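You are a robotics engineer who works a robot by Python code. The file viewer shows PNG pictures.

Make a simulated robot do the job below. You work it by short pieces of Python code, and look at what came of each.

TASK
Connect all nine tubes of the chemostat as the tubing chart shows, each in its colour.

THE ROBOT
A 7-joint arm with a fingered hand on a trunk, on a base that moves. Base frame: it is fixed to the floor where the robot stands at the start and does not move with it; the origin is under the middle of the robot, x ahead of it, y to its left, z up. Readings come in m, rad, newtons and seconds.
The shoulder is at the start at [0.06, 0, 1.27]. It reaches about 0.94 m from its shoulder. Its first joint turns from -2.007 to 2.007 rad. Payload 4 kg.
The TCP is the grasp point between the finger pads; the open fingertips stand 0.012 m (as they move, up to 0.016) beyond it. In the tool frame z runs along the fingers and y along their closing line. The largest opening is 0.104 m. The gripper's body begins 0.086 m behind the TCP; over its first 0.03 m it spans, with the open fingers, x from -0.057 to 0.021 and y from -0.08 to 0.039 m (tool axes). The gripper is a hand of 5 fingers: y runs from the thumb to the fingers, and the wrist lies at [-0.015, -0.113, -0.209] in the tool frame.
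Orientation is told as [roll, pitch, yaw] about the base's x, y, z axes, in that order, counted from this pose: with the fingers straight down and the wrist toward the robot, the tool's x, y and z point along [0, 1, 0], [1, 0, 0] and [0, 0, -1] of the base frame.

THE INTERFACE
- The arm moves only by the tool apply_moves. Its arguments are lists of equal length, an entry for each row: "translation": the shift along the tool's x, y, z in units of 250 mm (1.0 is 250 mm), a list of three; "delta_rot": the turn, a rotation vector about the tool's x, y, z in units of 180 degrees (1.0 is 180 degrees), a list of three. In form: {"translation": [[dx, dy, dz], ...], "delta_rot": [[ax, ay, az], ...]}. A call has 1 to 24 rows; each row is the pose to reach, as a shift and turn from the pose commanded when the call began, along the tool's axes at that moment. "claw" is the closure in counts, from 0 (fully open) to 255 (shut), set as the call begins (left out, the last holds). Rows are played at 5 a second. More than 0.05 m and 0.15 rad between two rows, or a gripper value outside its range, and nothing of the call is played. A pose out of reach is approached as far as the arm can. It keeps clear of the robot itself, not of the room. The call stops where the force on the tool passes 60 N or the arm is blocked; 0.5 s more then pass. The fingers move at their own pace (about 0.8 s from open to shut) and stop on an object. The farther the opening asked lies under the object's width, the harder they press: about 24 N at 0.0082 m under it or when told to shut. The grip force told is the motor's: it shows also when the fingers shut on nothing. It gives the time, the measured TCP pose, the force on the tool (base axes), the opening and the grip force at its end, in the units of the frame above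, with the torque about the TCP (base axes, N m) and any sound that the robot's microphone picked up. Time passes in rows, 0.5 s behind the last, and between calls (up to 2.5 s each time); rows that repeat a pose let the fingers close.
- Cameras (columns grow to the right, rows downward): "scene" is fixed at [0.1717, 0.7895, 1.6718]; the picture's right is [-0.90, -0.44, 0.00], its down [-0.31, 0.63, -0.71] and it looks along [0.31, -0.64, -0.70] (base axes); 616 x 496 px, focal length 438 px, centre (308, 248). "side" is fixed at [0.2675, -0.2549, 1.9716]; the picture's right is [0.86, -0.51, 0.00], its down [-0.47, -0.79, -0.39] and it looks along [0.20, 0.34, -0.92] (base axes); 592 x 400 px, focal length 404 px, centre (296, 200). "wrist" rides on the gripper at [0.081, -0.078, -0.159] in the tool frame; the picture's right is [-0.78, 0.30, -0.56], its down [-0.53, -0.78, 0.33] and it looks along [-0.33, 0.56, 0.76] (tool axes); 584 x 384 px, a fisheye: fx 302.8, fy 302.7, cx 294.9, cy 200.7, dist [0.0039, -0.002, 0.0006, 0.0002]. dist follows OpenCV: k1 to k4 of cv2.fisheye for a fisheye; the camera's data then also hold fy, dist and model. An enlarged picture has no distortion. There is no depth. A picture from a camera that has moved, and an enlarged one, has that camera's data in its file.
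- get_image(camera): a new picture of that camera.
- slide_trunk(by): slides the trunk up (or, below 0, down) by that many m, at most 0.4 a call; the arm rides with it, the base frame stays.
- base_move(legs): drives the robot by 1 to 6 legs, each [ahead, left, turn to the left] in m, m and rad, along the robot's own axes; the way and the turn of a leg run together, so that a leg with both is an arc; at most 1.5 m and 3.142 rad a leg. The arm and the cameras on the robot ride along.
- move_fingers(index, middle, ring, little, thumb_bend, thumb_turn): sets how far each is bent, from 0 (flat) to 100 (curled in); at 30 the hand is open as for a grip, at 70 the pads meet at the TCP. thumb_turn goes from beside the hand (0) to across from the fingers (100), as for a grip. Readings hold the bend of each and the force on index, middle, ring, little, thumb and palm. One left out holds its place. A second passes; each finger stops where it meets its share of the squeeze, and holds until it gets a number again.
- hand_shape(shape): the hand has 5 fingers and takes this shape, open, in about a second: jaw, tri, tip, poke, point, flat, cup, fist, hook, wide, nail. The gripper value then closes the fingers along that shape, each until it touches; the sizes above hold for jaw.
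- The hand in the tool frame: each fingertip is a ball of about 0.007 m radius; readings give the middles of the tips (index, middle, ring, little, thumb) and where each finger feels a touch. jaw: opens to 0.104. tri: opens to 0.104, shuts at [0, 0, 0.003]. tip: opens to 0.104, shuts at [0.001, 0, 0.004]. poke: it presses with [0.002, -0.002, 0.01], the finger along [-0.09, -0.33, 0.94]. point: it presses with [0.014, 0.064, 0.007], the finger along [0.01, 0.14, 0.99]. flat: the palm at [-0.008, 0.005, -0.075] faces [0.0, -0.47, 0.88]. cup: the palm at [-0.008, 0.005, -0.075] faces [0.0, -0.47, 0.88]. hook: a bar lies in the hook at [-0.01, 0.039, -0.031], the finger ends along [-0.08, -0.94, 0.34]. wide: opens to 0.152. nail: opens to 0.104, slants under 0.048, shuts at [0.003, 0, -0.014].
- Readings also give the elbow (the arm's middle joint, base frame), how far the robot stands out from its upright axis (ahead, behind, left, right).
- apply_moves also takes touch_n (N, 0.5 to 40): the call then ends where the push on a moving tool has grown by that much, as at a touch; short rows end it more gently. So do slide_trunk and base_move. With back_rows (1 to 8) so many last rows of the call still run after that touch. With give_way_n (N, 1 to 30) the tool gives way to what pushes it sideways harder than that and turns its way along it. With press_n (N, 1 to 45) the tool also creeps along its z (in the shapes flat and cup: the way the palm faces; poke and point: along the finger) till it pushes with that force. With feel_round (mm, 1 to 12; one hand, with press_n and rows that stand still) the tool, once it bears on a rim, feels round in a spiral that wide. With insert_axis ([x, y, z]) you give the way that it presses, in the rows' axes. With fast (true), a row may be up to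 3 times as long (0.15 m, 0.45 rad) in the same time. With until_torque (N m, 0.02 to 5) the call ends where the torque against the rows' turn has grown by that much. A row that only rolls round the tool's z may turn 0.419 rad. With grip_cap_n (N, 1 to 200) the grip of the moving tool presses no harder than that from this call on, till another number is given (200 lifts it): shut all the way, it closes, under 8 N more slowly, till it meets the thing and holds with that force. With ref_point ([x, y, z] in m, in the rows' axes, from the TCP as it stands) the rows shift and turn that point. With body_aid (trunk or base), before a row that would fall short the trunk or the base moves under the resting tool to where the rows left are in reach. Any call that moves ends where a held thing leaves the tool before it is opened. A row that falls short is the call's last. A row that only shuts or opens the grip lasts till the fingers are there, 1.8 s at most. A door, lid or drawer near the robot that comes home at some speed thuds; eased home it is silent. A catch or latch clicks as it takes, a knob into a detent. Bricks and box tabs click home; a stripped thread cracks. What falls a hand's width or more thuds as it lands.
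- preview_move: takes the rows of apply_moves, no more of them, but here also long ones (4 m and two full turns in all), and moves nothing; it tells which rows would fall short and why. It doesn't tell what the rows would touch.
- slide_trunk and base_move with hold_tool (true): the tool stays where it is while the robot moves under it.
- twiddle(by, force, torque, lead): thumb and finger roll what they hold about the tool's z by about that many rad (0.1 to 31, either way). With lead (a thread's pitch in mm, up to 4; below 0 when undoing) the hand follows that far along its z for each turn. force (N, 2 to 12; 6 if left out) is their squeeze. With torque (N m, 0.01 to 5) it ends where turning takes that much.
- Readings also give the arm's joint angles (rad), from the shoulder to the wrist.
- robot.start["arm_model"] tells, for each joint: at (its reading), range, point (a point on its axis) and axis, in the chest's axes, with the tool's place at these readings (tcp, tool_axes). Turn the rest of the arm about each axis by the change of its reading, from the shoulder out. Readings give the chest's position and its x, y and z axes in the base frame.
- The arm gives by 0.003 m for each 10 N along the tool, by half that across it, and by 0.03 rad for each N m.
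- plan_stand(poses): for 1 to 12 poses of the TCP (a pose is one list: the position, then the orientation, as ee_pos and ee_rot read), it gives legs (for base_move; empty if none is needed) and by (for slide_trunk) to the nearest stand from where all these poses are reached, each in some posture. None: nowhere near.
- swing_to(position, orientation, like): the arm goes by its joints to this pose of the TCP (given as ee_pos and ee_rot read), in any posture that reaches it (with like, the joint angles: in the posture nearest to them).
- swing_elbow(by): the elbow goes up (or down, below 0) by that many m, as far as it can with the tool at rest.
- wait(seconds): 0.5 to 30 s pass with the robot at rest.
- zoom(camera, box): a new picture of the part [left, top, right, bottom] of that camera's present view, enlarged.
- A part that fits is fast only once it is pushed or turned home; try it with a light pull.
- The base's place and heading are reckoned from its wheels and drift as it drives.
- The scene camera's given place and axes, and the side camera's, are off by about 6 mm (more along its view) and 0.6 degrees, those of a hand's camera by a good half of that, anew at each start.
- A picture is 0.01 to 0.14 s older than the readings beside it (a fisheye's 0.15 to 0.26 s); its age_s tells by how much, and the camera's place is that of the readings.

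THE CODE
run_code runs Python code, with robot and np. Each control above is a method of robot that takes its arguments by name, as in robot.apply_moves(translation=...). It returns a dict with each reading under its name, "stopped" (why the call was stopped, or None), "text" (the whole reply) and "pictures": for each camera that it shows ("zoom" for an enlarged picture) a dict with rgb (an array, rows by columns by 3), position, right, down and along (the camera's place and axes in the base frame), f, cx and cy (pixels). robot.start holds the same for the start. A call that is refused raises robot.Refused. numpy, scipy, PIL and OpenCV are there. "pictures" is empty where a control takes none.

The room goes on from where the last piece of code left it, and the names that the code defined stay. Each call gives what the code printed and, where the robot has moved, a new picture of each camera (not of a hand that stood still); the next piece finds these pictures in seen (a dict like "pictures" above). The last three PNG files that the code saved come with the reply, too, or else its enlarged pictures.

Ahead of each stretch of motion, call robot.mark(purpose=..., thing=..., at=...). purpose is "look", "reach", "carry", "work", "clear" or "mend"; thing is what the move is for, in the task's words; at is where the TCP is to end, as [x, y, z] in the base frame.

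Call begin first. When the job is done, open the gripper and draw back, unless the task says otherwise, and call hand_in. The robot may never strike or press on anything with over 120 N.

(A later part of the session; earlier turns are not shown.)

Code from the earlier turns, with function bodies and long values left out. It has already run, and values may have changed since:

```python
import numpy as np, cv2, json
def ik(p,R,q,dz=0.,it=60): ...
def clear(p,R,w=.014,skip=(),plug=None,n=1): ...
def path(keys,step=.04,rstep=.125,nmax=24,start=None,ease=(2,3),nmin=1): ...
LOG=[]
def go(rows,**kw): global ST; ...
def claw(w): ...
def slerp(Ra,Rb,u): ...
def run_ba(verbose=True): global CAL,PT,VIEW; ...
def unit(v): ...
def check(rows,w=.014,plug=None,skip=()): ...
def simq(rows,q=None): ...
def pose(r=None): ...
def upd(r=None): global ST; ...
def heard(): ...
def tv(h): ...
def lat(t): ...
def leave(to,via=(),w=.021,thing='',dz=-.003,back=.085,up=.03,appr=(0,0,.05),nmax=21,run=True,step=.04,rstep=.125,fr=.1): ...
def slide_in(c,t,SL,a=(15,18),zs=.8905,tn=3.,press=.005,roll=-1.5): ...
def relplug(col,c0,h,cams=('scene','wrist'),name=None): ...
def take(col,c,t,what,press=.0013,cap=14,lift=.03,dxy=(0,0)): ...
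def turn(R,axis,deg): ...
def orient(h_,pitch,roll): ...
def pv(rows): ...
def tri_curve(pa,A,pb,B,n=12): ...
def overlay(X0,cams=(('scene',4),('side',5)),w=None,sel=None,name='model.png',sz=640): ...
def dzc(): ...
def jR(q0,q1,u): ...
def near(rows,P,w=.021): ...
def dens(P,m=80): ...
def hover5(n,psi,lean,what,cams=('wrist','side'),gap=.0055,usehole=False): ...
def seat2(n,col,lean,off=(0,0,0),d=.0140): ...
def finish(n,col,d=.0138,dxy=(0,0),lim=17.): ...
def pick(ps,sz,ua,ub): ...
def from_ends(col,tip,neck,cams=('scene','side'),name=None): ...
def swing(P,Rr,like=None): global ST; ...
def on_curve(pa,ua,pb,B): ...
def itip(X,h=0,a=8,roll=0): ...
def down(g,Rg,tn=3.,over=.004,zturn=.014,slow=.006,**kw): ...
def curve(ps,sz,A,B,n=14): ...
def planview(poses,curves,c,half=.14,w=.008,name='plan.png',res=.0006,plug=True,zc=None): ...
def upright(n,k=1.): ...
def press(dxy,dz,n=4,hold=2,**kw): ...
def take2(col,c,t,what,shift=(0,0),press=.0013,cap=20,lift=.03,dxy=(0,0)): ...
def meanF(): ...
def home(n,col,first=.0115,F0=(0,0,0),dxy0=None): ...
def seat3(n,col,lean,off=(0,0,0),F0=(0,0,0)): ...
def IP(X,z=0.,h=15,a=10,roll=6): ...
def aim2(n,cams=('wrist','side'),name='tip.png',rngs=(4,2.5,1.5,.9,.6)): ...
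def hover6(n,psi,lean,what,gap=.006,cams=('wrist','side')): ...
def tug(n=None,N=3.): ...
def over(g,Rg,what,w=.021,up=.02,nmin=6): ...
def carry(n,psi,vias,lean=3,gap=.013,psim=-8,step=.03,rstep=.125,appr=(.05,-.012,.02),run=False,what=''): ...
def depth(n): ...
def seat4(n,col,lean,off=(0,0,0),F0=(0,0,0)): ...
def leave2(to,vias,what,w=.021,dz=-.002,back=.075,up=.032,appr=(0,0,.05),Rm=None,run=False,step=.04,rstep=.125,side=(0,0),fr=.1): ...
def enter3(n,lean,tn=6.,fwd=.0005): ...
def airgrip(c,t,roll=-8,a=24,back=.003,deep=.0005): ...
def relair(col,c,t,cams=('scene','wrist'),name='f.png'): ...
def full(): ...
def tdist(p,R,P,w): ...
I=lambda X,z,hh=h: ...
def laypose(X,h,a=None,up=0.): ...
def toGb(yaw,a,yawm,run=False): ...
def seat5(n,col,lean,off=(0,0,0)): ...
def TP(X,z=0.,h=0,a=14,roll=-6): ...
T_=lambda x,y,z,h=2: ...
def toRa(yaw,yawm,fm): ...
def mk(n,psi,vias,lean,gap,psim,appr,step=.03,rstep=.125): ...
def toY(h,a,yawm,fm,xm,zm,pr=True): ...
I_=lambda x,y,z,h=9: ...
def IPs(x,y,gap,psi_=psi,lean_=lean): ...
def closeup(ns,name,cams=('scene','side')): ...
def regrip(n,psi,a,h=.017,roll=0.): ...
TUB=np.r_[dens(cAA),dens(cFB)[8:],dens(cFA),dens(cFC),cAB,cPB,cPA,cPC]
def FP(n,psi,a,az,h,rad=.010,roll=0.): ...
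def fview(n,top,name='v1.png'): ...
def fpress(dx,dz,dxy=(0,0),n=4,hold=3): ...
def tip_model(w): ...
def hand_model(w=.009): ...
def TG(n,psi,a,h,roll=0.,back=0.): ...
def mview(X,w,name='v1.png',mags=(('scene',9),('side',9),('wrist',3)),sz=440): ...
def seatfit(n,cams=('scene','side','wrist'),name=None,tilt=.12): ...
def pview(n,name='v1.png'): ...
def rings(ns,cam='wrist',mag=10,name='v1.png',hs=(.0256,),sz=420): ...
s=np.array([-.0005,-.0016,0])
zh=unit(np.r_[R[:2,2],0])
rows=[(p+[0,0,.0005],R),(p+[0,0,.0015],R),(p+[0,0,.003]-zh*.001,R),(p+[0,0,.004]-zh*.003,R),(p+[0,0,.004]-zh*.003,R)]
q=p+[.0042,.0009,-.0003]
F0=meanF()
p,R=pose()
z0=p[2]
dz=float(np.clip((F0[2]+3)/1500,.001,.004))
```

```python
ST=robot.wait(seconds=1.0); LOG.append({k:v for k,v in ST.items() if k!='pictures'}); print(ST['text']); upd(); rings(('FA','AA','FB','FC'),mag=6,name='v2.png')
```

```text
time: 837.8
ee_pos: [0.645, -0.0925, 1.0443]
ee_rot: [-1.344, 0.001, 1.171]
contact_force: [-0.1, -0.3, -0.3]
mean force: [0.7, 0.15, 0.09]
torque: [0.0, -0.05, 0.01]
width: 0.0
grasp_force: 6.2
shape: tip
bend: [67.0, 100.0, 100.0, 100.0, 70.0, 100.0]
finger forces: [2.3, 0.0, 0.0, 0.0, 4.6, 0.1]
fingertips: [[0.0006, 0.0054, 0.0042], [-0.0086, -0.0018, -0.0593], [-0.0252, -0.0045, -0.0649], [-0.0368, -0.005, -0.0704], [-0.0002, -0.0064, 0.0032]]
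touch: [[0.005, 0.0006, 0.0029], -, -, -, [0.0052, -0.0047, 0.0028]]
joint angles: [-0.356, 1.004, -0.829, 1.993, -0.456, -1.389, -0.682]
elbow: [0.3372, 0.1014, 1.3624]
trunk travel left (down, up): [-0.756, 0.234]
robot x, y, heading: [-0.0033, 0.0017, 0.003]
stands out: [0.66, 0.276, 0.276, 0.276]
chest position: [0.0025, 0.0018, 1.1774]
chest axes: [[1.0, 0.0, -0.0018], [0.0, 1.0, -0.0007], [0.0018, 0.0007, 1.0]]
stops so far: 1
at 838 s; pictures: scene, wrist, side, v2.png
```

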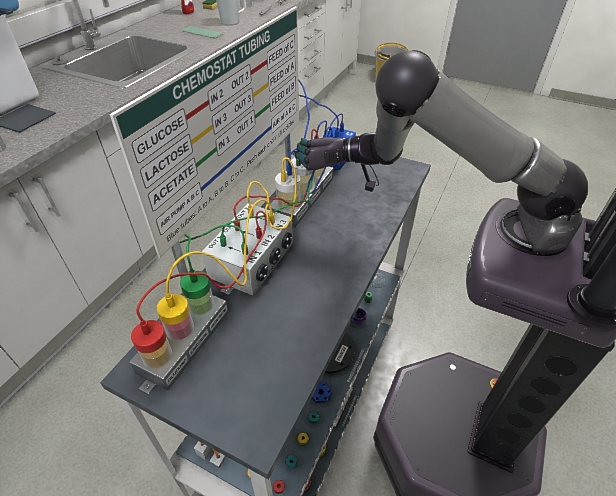

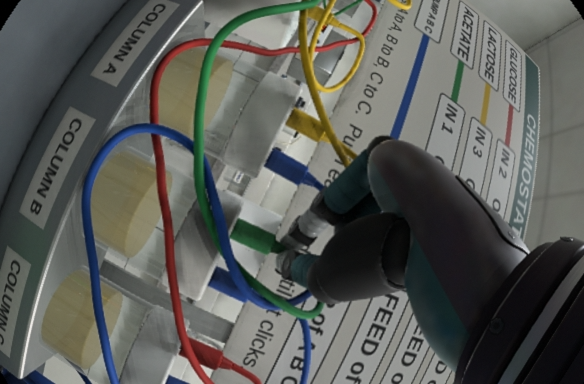

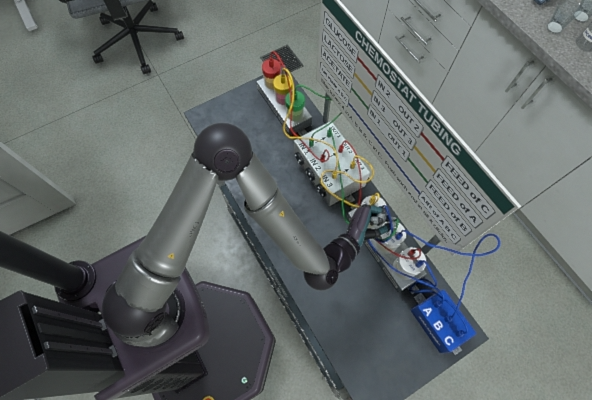

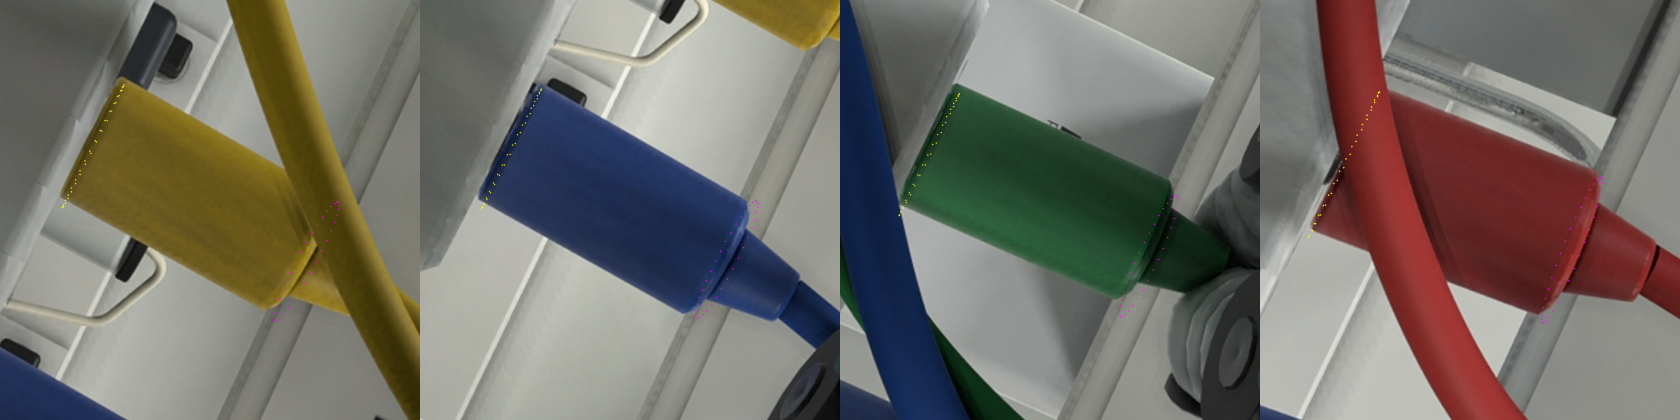

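```python
p,R=pose(); zf=R[:,2]; C_=dict(psi=6,a=20)
for psi in (0,4,6,8,10,12):
    P=TG('PC',psi,20,.030); q,e=ik(*P,np.array([-.6,1.1,-.5,1.2,-.5,-1.0,-.6]),dz=-.1); print(psi,q.round(2),round(e,4),clear(*P,.014,skip=('plugPC','neckPC')))
pre=TG('PC',h=.0365,back=.026,**C_); far=TG('PC',h=.038,back=.085,**C_)
keys=[(p-zf*.03,R),(p-zf*.075+[0,0,.004],R),(np.array([.535,-.13,1.06]),slerp(R,pre[1],.25)),(np.array([.53,-.33,1.04]),slerp(R,pre[1],.85)),(far[0]+[0,-.006,0],far[1]),pre]
rows=[(p,R)]+path(keys,step=.032,ease=(4,4),nmax=22); rows+=[rows[-1]]; qs,e=simq(rows)
for r,q in zip(rows,qs): print(r[0].round(3),clear(*r,.014),tdist(*r,TUB,.014),q.round(2))
print(check(rows,w=.014))
```

```text
0 [ 0.63  1.43 -0.79  0.81 -1.08 -1.75 -0.29] 0.0 (0.0053, 'plugPB', 'iDIP')
4 [ 0.67  1.47 -0.78  0.69 -1.11 -1.78 -0.26] 0.0001 (0.0067, 'plugPB', 'iDIP')
6 [ 0.7   1.49 -0.77  0.62 -1.13 -1.79 -0.24] 0.0 (0.0075, 'plugPB', 'iDIP')
8 [ 0.73  1.52 -0.76  0.55 -1.14 -1.81 -0.22] 0.0 (0.0082, 'plugPB', 'iDIP')
10 [ 0.76  1.55 -0.76  0.46 -1.15 -1.82 -0.19] 0.0001 (0.0089, 'plugPB', 'itip')
12 [ 0.8   1.58 -0.74  0.35 -1.17 -1.82 -0.15] 0.0001 (0.0095, 'plugPB', 'itip')
[ 0.644 -0.092  1.044] (0.0014, 'neckFB', 'ttip') (-5, 'tIP') [-0.36  1.   -0.83  1.99 -0.46 -1.38 -0.68]
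[ 0.639 -0.089  1.046] (0.0029, 'neckFB', 'ttip') (-3, 'ttip') [-0.36  0.99 -0.83  2.01 -0.46 -1.39 -0.69]
[ 0.628 -0.085  1.049] (0.0112, 'neckAA', 'iDIP') (2, 'ttip') [-0.38  0.97 -0.83  2.05 -0.46 -1.4  -0.71]
[ 0.611 -0.078  1.054] (0.0234, 'neckAA', 'itip') (17, 'ttip') [-0.4   0.94 -0.84  2.12 -0.46 -1.42 -0.73]
[ 0.588 -0.07   1.061] (0.0422, 'neckAA', 'itip') (35, 'itip') [-0.43  0.89 -0.85  2.19 -0.48 -1.45 -0.75]
[ 0.563 -0.087  1.063] (0.0644, 'colB', 'itip') (48, 'itip') [-0.36  0.89 -0.89  2.24 -0.59 -1.55 -0.76]
[ 0.548 -0.114  1.061] (0.0678, 'colB', 'itip') (50, 'itip') [-0.25  0.92 -0.92  2.21 -0.72 -1.66 -0.76]
[ 0.54  -0.144  1.058] (0.0735, 'colB', 'itip') (59, 'itip') [-0.12  0.94 -0.92  2.15 -0.85 -1.73 -0.76]
[ 0.536 -0.175  1.055] (0.0774, 'colC', 'itip') (71, 'itip') [ 0.04  0.94 -0.87  2.06 -0.99 -1.76 -0.78]
[ 0.533 -0.206  1.052] (0.0744, 'colC', 'itip') (83, 'itip') [ 0.19  0.94 -0.81  1.95 -1.12 -1.76 -0.79]
[ 0.532 -0.238  1.049] (0.0781, 'colC', 'itip') (93, 'itip') [ 0.32  0.95 -0.75  1.84 -1.23 -1.76 -0.77]
[ 0.532 -0.269  1.046] (0.0885, 'colC', 'itip') (104, 'ttip') [ 0.44  0.98 -0.68  1.71 -1.32 -1.77 -0.74]
[ 0.533 -0.3    1.042] (0.1004, 'air', 'itip') (98, 'ttip') [ 0.54  1.02 -0.63  1.56 -1.4  -1.78 -0.7 ]
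[ 0.536 -0.331  1.038] (0.0958, 'air', 'itip') (94, 'itip') [ 0.64  1.07 -0.58  1.4  -1.46 -1.79 -0.64]
[ 0.543 -0.361  1.034] (0.0882, 'air', 'itip') (88, 'itip') [ 0.73  1.13 -0.52  1.22 -1.51 -1.8  -0.56]
[ 0.559 -0.386  1.026] (0.0728, 'air', 'itip') (71, 'ttip') [ 0.8   1.22 -0.46  1.03 -1.54 -1.79 -0.47]
[ 0.581 -0.395  1.017] (0.0531, 'neckPC', 'itip') (51, 'ttip') [ 0.82  1.28 -0.42  0.89 -1.55 -1.76 -0.41]
[ 0.598 -0.395  1.01 ] (0.0348, 'neckPC', 'itip') (34, 'itip') [ 0.82  1.32 -0.39  0.81 -1.55 -1.73 -0.37]
[ 0.61  -0.394  1.005] (0.0233, 'neckPC', 'itip') (23, 'itip') [ 0.82  1.35 -0.37  0.76 -1.56 -1.71 -0.34]
[ 0.615 -0.393  1.003] (0.018, 'neckPC', 'ttip') (18, 'ttip') [ 0.83  1.36 -0.35  0.74 -1.57 -1.69 -0.33]
[ 0.615 -0.393  1.003] (0.018, 'neckPC', 'ttip') (18, 'ttip') [ 0.83  1.36 -0.35  0.74 -1.57 -1.69 -0.33]
rows 21 steps [0.031 0.052] least 0 (0.0014, 'neckFB', 'ttip') end (0.018, 'neckPC', 'ttip') forearm (0.156, 'colB') qend [ 0.83  1.36 -0.35  0.74 -1.57 -1.69 -0.33] ik 0.0001
   ['every row is in reach']
True
at 838 s; pictures: scene, wrist, side
```

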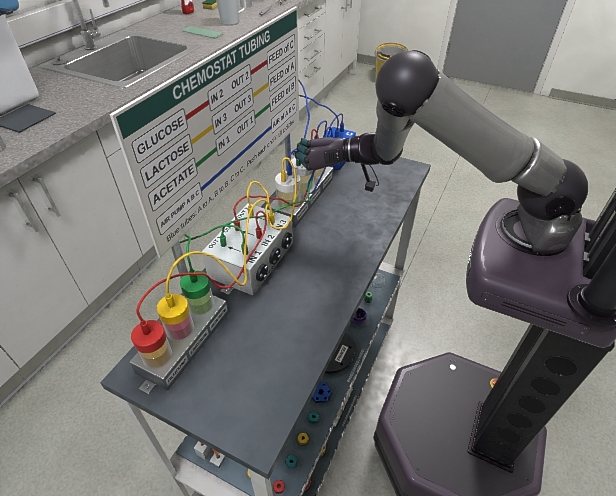

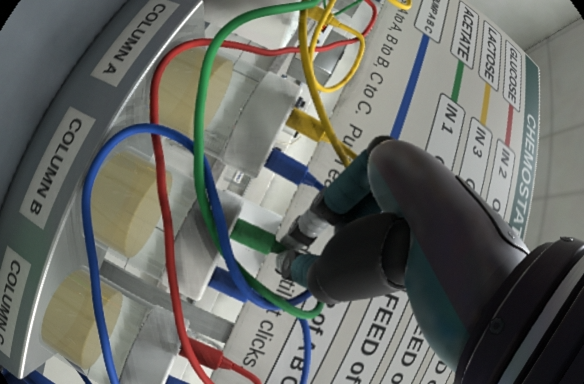

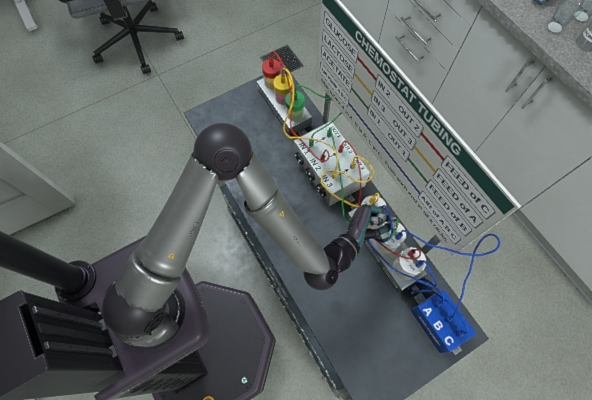

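```python
C_=dict(psi=2,a=18)
pre=TG('PC',h=.037,back=.024,**C_); far=TG('PC',h=.038,back=.085,**C_)
keys=[(p-zf*.03,R),(p-zf*.075+[0,0,.004],R),(np.array([.535,-.13,1.06]),slerp(R,pre[1],.25)),(np.array([.53,-.33,1.04]),slerp(R,pre[1],.85)),(far[0]+[0,-.006,0],far[1]),pre]
rows=[(p,R)]+path(keys,step=.032,ease=(4,4),nmax=22); rows+=[rows[-1]]
if check(rows,w=.014):
    robot.mark(purpose='mend',thing='press the blue tube end fully home in air pump C',at=TG('PC',h=.032,**C_)[0].tolist())
    go(rows,claw=claw(.014))
    c,t=seatfit('PC',name='v2.png'); seatfit('FB',cams=('scene','side')); seatfit('AB',cams=('scene','side'))
    closeup(('FA','FB','AB'),'v3.png'); pview('PC')
```

```text
rows 21 steps [0.031 0.044] least 0 (0.0014, 'neckFB', 'ttip') end (0.0165, 'neckPC', 'ttip') forearm (0.15, 'table') qend [ 0.79  1.32 -0.37  0.86 -1.49 -1.65 -0.4 ] ik 0.0001
   ['every row is in reach']
t 843.6 stop None pos [0.6173, -0.3915, 1.0004] F [0.2, 0.3, 0.0] T [0.0, -0.01, -0.02] w 0.0134 grip 0.0 ff [0.1, 0.1, 0.0, 0.1, 0.1, 0.1]
  q [0.738, 1.337, -0.515, 0.878, -1.361, -1.712, -0.405] elbow [0.3103, -0.2265, 1.2576] trunk [-0.756, 0.234] tips [-0.0006, 0.0135, 0.0038] [-0.0007, -0.0154, 0.0033]
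  > joints allow a turn about the tool's z of: [6.283, -3.142]
  > stops so far: 1
  off [-0.0679 -1.3253 -1.4251] [ 0.08 -0.11 -0.21]
PC centre [ 0.   0.6 15.4] tilt of top [-0.3  1.2] out by 2.6 132 145 [37, 30, 78]
FB centre [-0.5  0.4 12.8] tilt of top [-1.8  0.9] out by 0.0 58 73 [50, 23]
AB centre [-0.1 -0.2 13.1] tilt of top [-0.4 -0.8] out by 0.3 75 89 [50, 39]
tips rel [array([-22.7,  13.2,  44.3]), array([-22.2, -15.7,  44.5])] mid [-22.5  -1.2  44.4] F [0.2 0.3 0. ]
at 844 s; pictures: scene, wrist, side, v2.png, v3.png, v1.png
```

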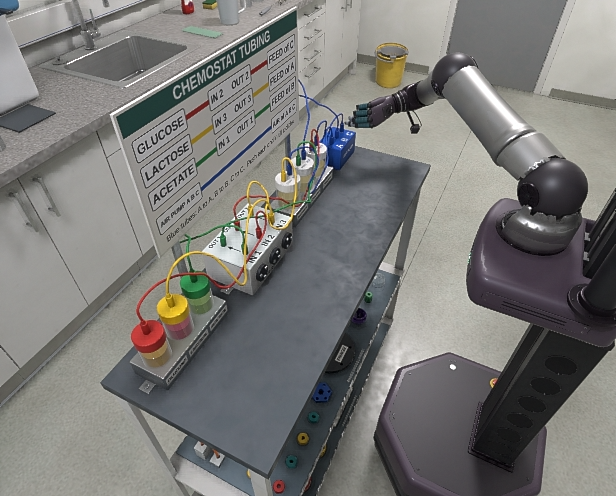

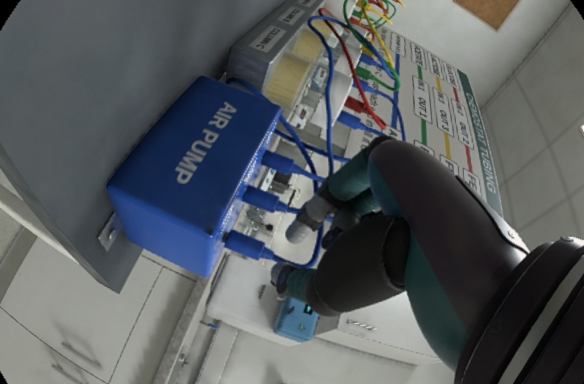

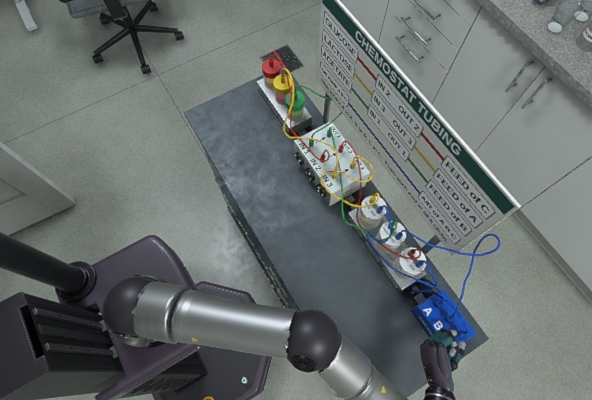

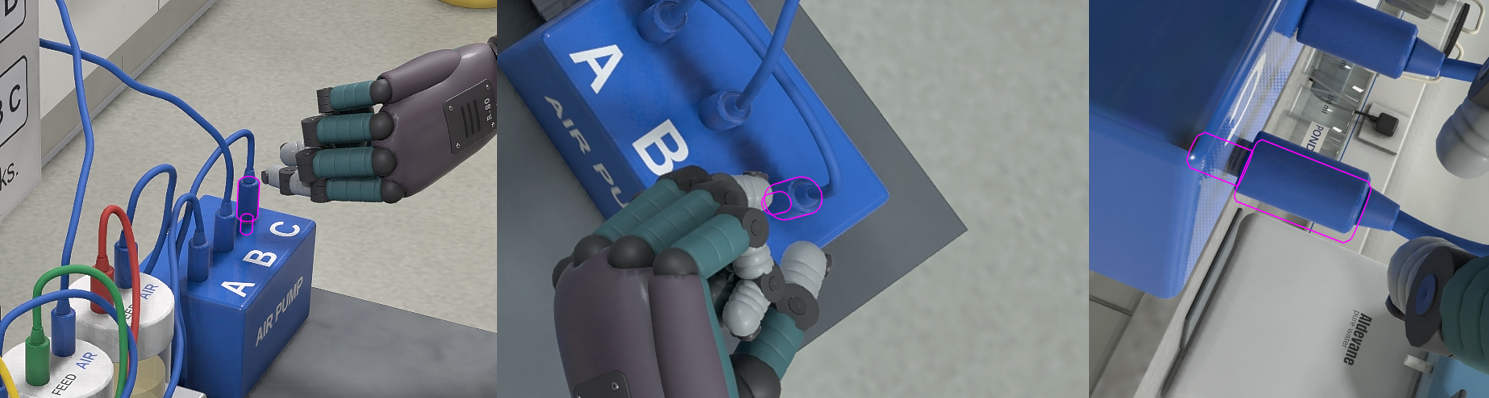

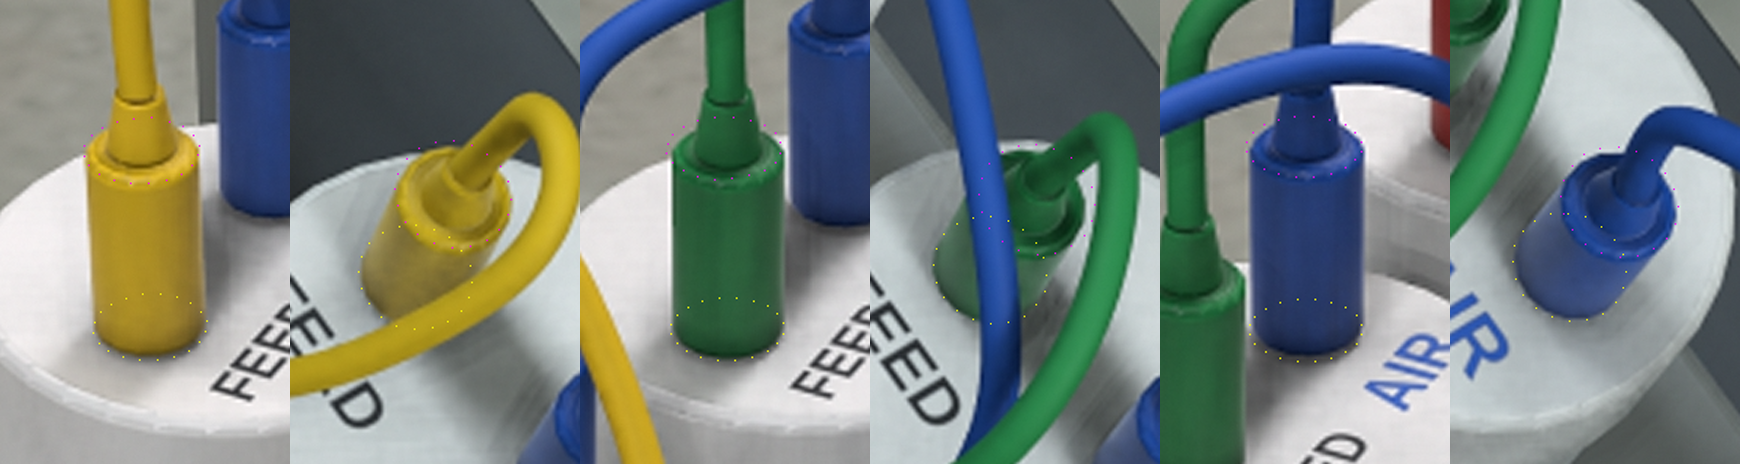

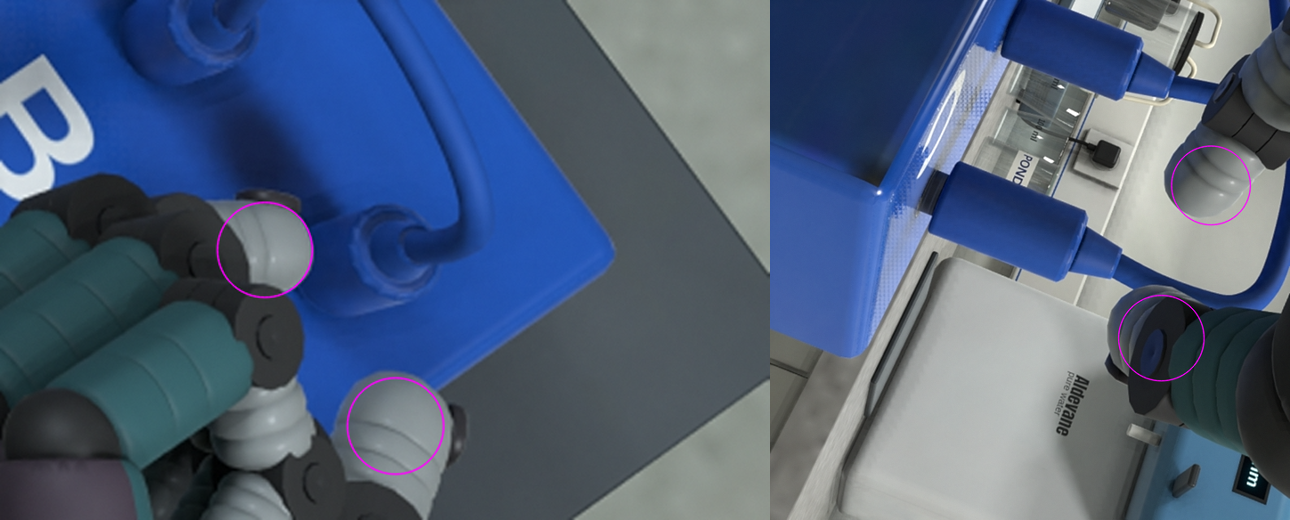

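```python
p,R=pose(); TPAD=np.array([0,-.0011,.0036]); o=np.array([-.0003,.0008,0])
P=TG('PC',h=.0355,roll=6,**C_); P=(P[0]+o,P[1])
rows=[(p+(P[0]-p)*u,slerp(R,P[1],min(1,1.3*u))) for u in(.14,.36,.58,.76,.9,.97,1,1)]
print([clear(*r,.014,skip=('plugPC','neckPC'))[0] for r in rows])
if check(rows,w=.014):
    go(rows,touch_n=3.5); pview('PC',name='v2.png')
    p,R=pose(); mid=p+R@((np.array(ST['fingertips'][0])+np.array(ST['fingertips'][4]))/2)-PT['PC']; print(mid)
```

```text
[0.0223, 0.0189, 0.0154, 0.0126, 0.0103, 0.0092, 0.0087, 0.0087]
rows 8 steps [0.005 0.029] least 6 (0.001, 'plugPC', 'ttip') end (0.001, 'plugPC', 'ttip') forearm (0.131, 'table') qend [ 0.78  1.4  -0.39  0.76 -1.39 -1.65 -0.29] ik 0.0001
   ['every row is in reach']
t 845.4 stop None pos [0.6381, -0.3879, 0.992] F [-0.1, -0.2, -0.7] T [0.01, -0.01, 0.02] w 0.0134 grip 0.0 ff [0.1, 0.0, 0.0, 0.0, 0.0, 0.1]
  q [0.75, 1.4, -0.471, 0.778, -1.321, -1.686, -0.283] elbow [0.3116, -0.2352, 1.236] trunk [-0.756, 0.234] tips [-0.0006, 0.0135, 0.0038] [-0.0007, -0.0154, 0.0033]
  > joints allow a turn about the tool's z of: [6.283, -3.142]
  > stops so far: 1
  off [-1.013   0.8006 -0.7244] [0.11 0.32 0.18]
tips rel [array([-1.2, 16.2, 37. ]), array([ -1.5, -12.5,  34.4])] mid [-1.4  1.8 35.7] F [-0.1 -0.2 -0.7]
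[-0.0014  0.0018  0.0357]
at 845 s; pictures: scene, wrist, side, v2.png
```

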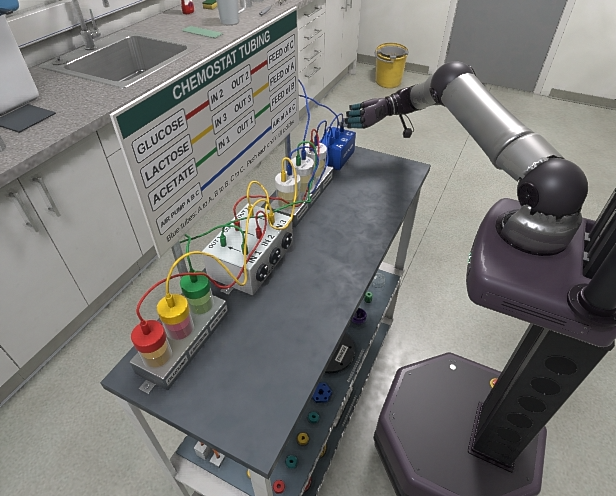

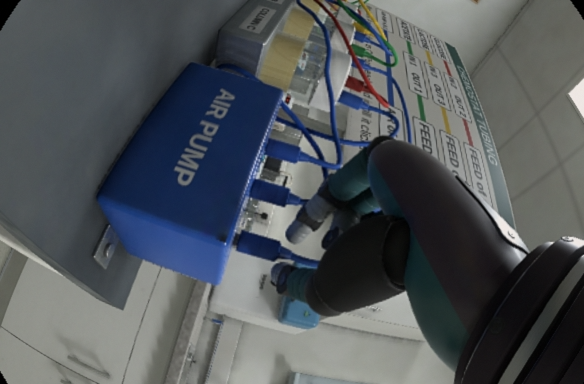

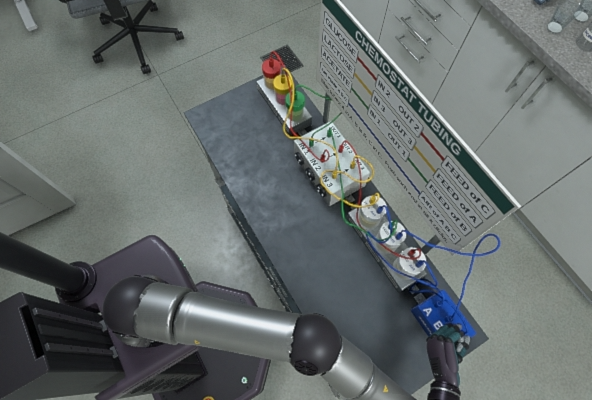

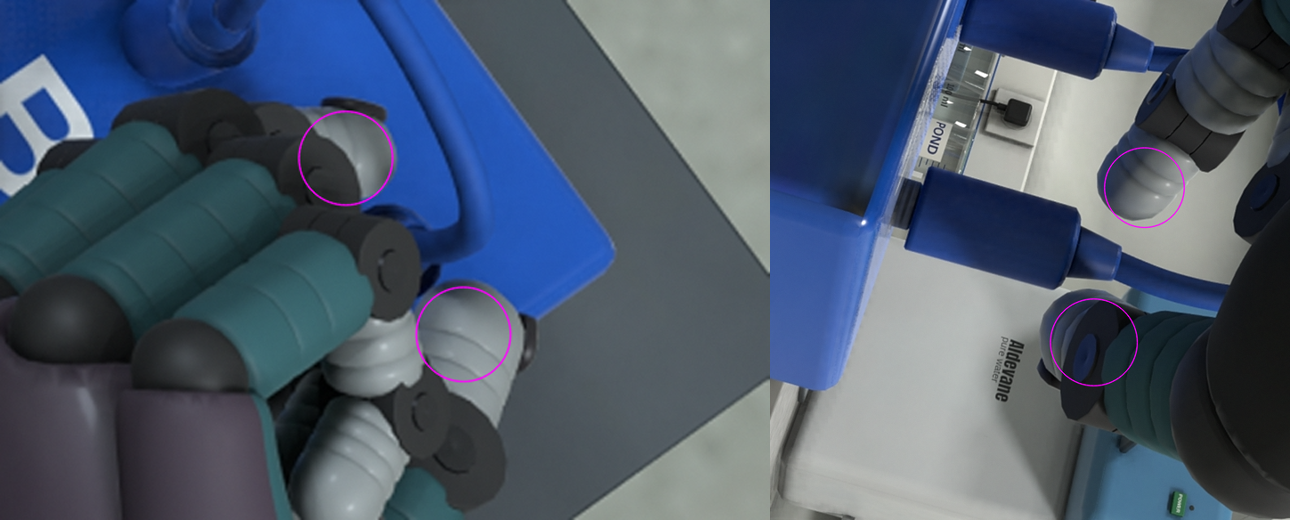

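```python
p,R=pose(); q=p+[.0011,-.0009,-.001]
go([(q,R)]*4,claw=255,grip_cap_n=16)
press((0,0),.011,n=6,hold=3,grip_cap_n=20); print(meanF(),heard()); pview('PC'); rings(('PA','PB','PC'),mag=6,name='v2.png')
```

```text
t 846.8 stop None pos [0.6388, -0.3881, 0.9933] F [-1.5, -0.7, 3.6] T [-0.01, 0.01, 0.0] w 0.0 grip 6.6 ff [13.1, 0.1, 0.0, 0.0, 10.2, 0.1]
  q [0.752, 1.405, -0.469, 0.763, -1.321, -1.684, -0.274] elbow [0.3118, -0.2372, 1.2319] trunk [-0.756, 0.234] tips [0.0023, 0.0063, 0.0054] [0.0009, -0.0109, 0.0047]
  > mean force: [-1.02, 0.56, 1.11]
  > touch: [[0.0021, 0.0018, 0.0057], -, -, -, [0.0011, -0.0052, 0.0058]]
  > joints allow a turn about the tool's z of: [6.283, -3.142]
  > stops so far: 1
  off [0.2544 0.4886 1.8499] [ 0.03 -0.03  0.01]
t 848.8 stop None pos [0.6393, -0.3893, 0.9874] F [-1.2, 2.0, 12.8] T [0.03, -0.06, -0.03] w 0.0 grip 5.4 ff [13.7, 0.0, 0.0, 0.0, 6.7, 0.0]
  q [0.756, 1.424, -0.466, 0.75, -1.312, -1.684, -0.288] elbow [0.3135, -0.2378, 1.2273] trunk [-0.756, 0.234] tips [0.0004, 0.0061, 0.0052] [-0.0024, -0.0088, 0.0042]
  > mean force: [-1.39, 1.53, 12.46]
  > touch: [[0.002, 0.0024, 0.0061], -, -, -, [-0.0022, -0.0041, 0.006]]
  > joints allow a turn about the tool's z of: [6.283, -3.142]
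  > stops so far: 1
  off [-0.2478  0.1483  4.7175] [-0.05 -0.78  0.07]
  sank 5.7 []
[-1.39  1.53 12.46] []
tips rel [array([ 0.6,  8.7, 30.3]), array([ 0.7, -6.4, 31.8])] mid [ 0.7  1.2 31.1] F [-1.2  2.  12.8]
at 849 s; pictures: scene, wrist, side, v1.png, v2.png
```

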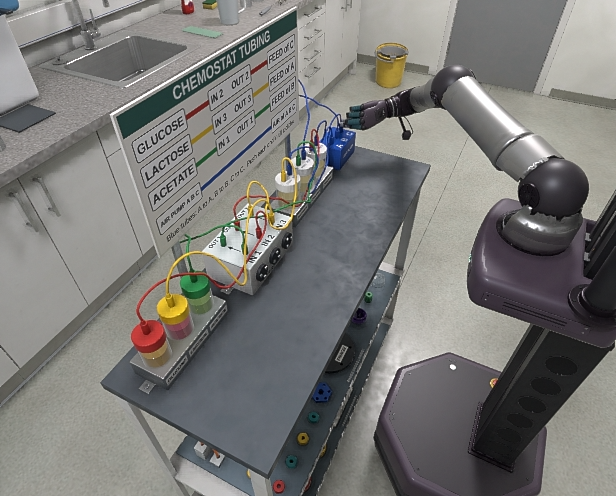

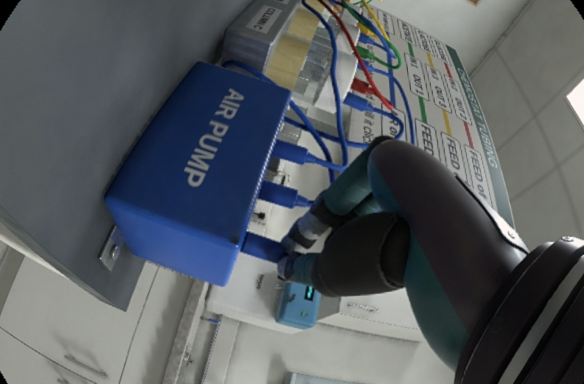

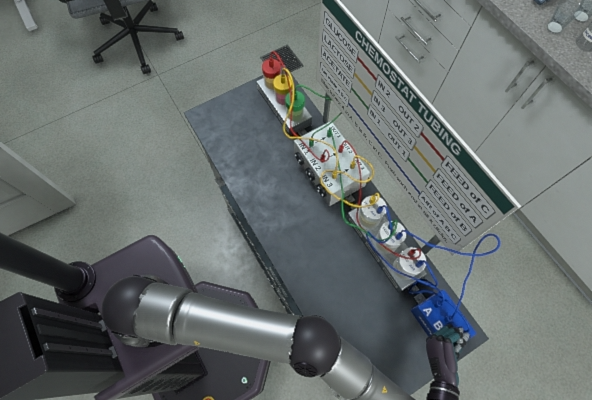

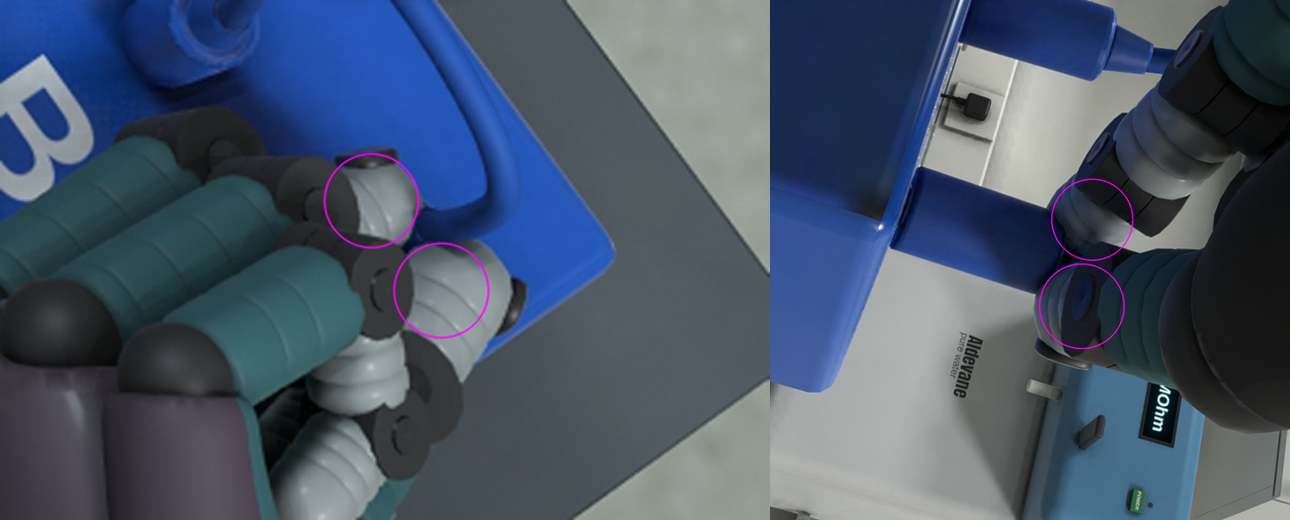

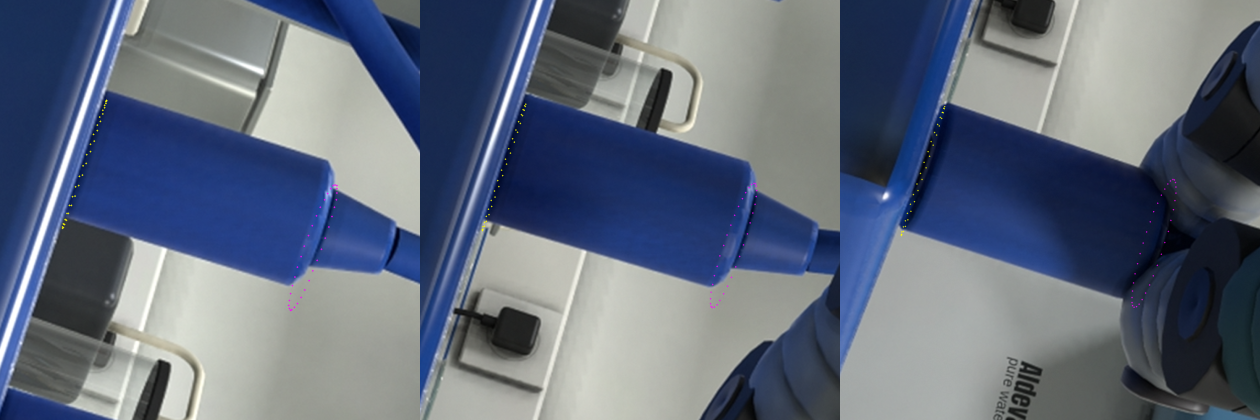

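```python
p,R=pose()
rows=[(p+[0,0,z],R) for z in(-.002,-.004,-.004,-.004,0,.004,.0075,.0075)]
go(rows); print(heard())
p,R=pose(); P=TG('PC',h=.0205,roll=4,**C_); P=(P[0]+[-.0004,.0006,0],P[1]); print(clear(*P,.019,skip=('plugPC','neckPC'),n=3))
robot.mark(purpose='work',thing='check the blue tube end in air pump C with a light pull',at=P[0].tolist())
rows=[(p,R)]+[(p+(P[0]-p)*u,slerp(R,P[1],u)) for u in(.1,.4,.7,.92,1,1)]
go(rows,claw=claw(.019),touch_n=4); pview('PC'); rings(('PA','PB','PC'),mag=6,name='v2.png')
```

```text
t 850.5 stop None pos [0.6396, -0.3904, 0.9881] F [-2.7, 1.5, 2.6] T [0.03, 0.01, 0.0] w 0.0 grip 4.4 ff [10.5, 0.0, 0.0, 0.1, 6.8, 0.0]
  q [0.754, 1.415, -0.468, 0.763, -1.316, -1.686, -0.283] elbow [0.3125, -0.2361, 1.2308] trunk [-0.756, 0.234] tips [0.0008, 0.0045, 0.0037] [-0.0024, -0.0088, 0.0042]
  > touch: [[0.0019, 0.0024, 0.0061], -, -, -, [-0.0024, -0.0034, 0.0058]]
  > joints allow a turn about the tool's z of: [6.283, -3.142]
  > stops so far: 1
  off [ 0.2903 -0.9087 -7.6808] [ 0.17  0.6  -0.13]
[]
[(0.0035, 'plugPB', 'iDIP'), (0.0075, 'neckPB', 'iDIP'), (0.0121, 'air', 'ttip')]
t 852.9 stop None pos [0.6406, -0.3893, 0.9784] F [-0.2, 0.1, 0.9] T [-0.01, -0.03, -0.01] w 0.0194 grip 0.1 ff [0.0, 0.1, 0.0, 0.0, 0.0, 0.0]
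  q [0.75, 1.429, -0.476, 0.752, -1.319, -1.672, -0.321] elbow [0.3145, -0.2343, 1.2225] trunk [-0.756, 0.234] tips [0.0003, 0.0169, 0.0033] [-0.0001, -0.0177, 0.0032]
  > joints allow a turn about the tool's z of: [6.283, -3.142]
  > stops so far: 1
  off [ 1.8889 -0.0427  0.7634] [-0.01 -0.24 -0.13]
tips rel [array([ 0.8, 18.5, 22.3]), array([  1.2, -16. ,  20.4])] mid [ 1.   1.2 21.4] F [-0.2  0.1  0.9]
at 853 s; pictures: scene, wrist, side, v1.png, v2.png
```

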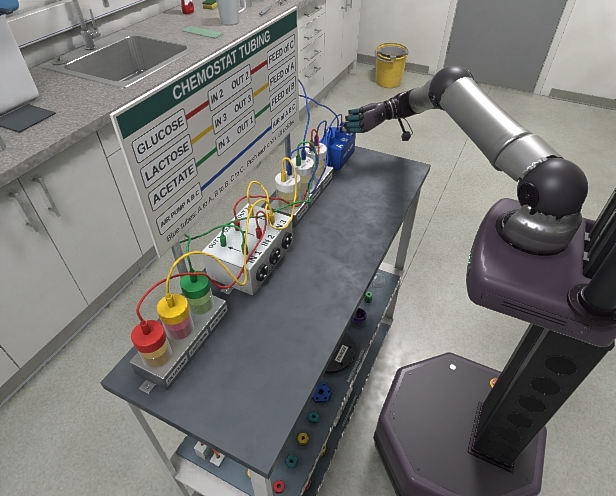

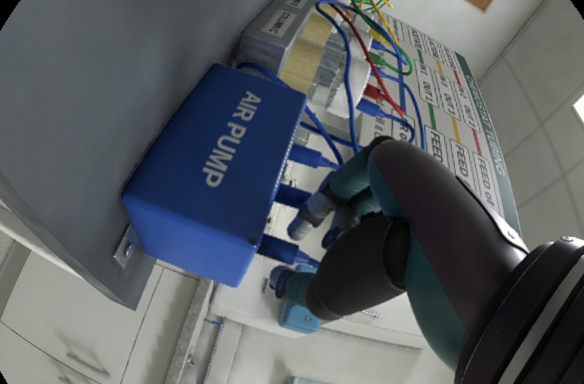

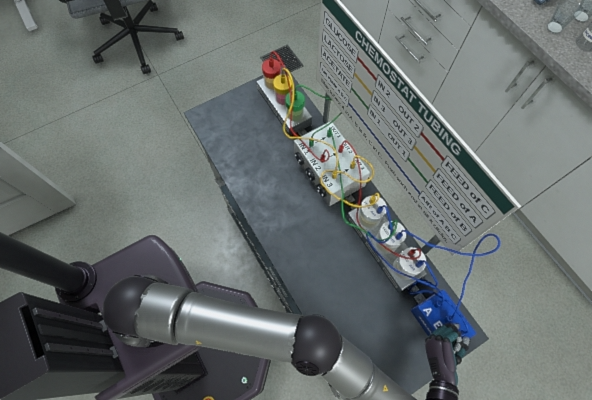

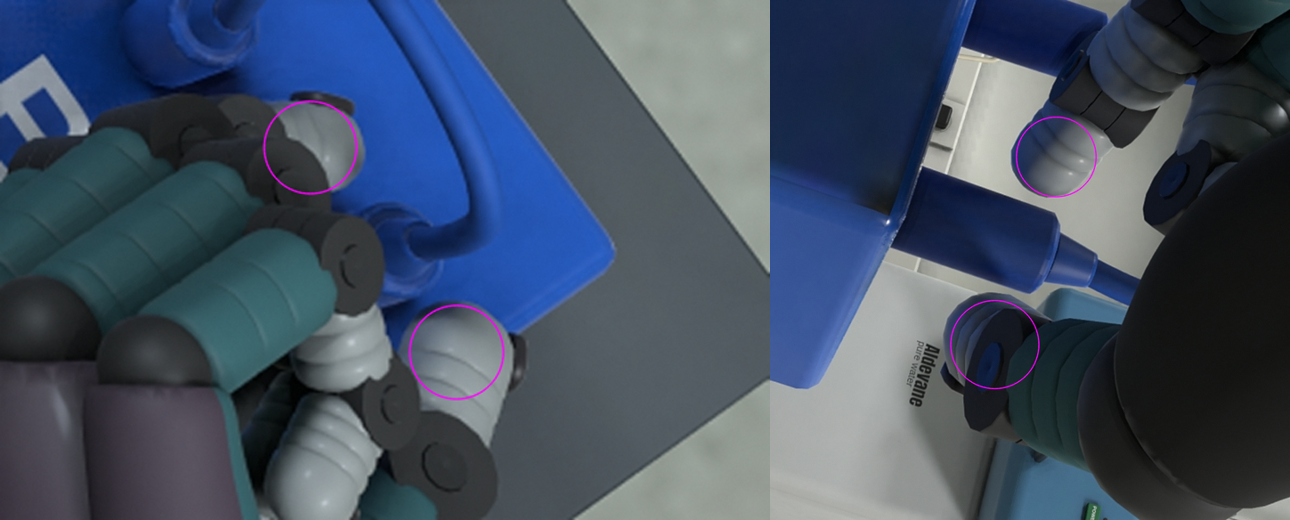

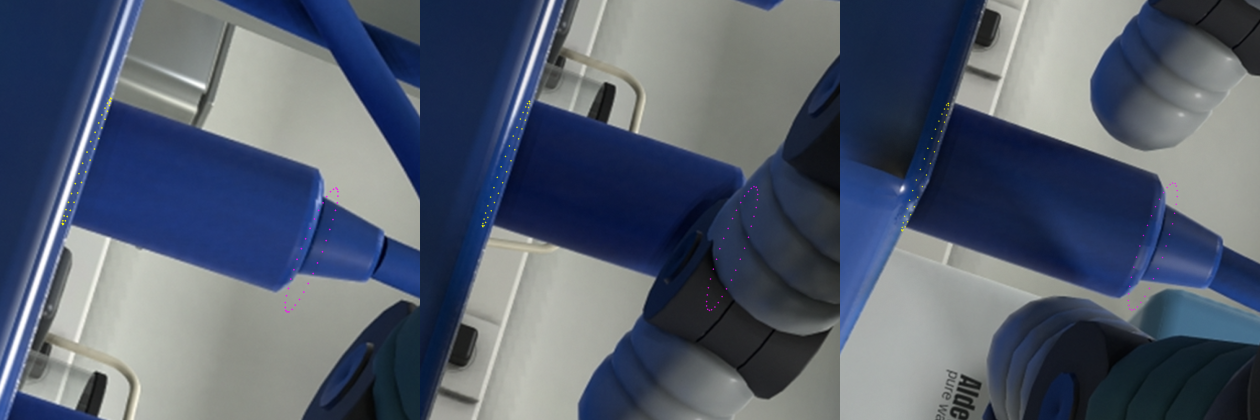

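```python
p,R=pose(); q=p+[-.001,-.0006,-.001]
go([(q,R)]*4,claw=255,grip_cap_n=14); F0=meanF(); print('F0',F0)
if ST['width']>.004:
    p,R=pose(); z0=p[2]; dz=float(np.clip((F0[2]+3.3)/1600,.001,.0035))
    go([(p+[0,0,dz*u],R) for u in(.5,1,1,1,1)]); print('F',meanF(),'rose',(pose()[0][2]-z0)*1000,'of',dz*1000)
rings(('PA','PB','PC'),mag=6,name='v2.png'); pview('PC')
```

```text
t 854.2 stop None pos [0.6409, -0.3901, 0.9796] F [1.6, 1.4, 4.6] T [0.11, -0.03, -0.08] w 0.0086 grip 13.6 ff [13.3, 0.0, 0.0, 0.0, 12.2, 0.1]
  q [0.752, 1.431, -0.475, 0.752, -1.316, -1.674, -0.321] elbow [0.3117, -0.2361, 1.2223] trunk [-0.756, 0.234] tips [0.006, 0.0108, 0.0042] [0.0012, -0.0109, 0.0029]
  > mean force: [0.18, 0.66, 1.64]
  > touch: [[0.0057, 0.0065, 0.0026], -, -, -, [0.0008, -0.006, 0.0043]]
  > joints allow a turn about the tool's z of: [6.283, -3.142]
  > stops so far: 1
  off [0.9267 0.1552 1.6853] [ 0.11 -0.15 -0.09]
F0 [0.18 0.66 1.64]
t 855.8 stop None pos [0.6398, -0.3911, 0.9785] F [2.0, -0.7, -2.6] T [-0.03, 0.0, 0.01] w 0.0088 grip 14.2 ff [12.5, 0.1, 0.0, 0.1, 13.7, 0.1]
  q [0.75, 1.424, -0.478, 0.763, -1.319, -1.674, -0.325] elbow [0.3136, -0.2367, 1.2282] trunk [-0.756, 0.234] tips [0.0036, 0.0097, 0.0045] [0.0022, -0.0132, 0.003]
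  > mean force: [1.53, 0.73, -1.56]
  > touch: [[0.0042, 0.0061, 0.0029], -, -, -, [0.0019, -0.0075, 0.0036]]
  > joints allow a turn about the tool's z of: [6.283, -3.142]
  > stops so far: 1
  off [-0.8891 -1.2148 -4.1698] [-0.18  0.24 -0.11]
F [ 1.53  0.73 -1.56] rose -0.32840685142987436 of 3.0874999999999995
tips rel [array([-0.5, 10.2, 19.1]), array([ -1.3, -12.8,  19.4])] mid [-0.9 -1.3 19.2] F [ 2.  -0.7 -2.6]
at 856 s; pictures: scene, wrist, side, v2.png, v1.png
```

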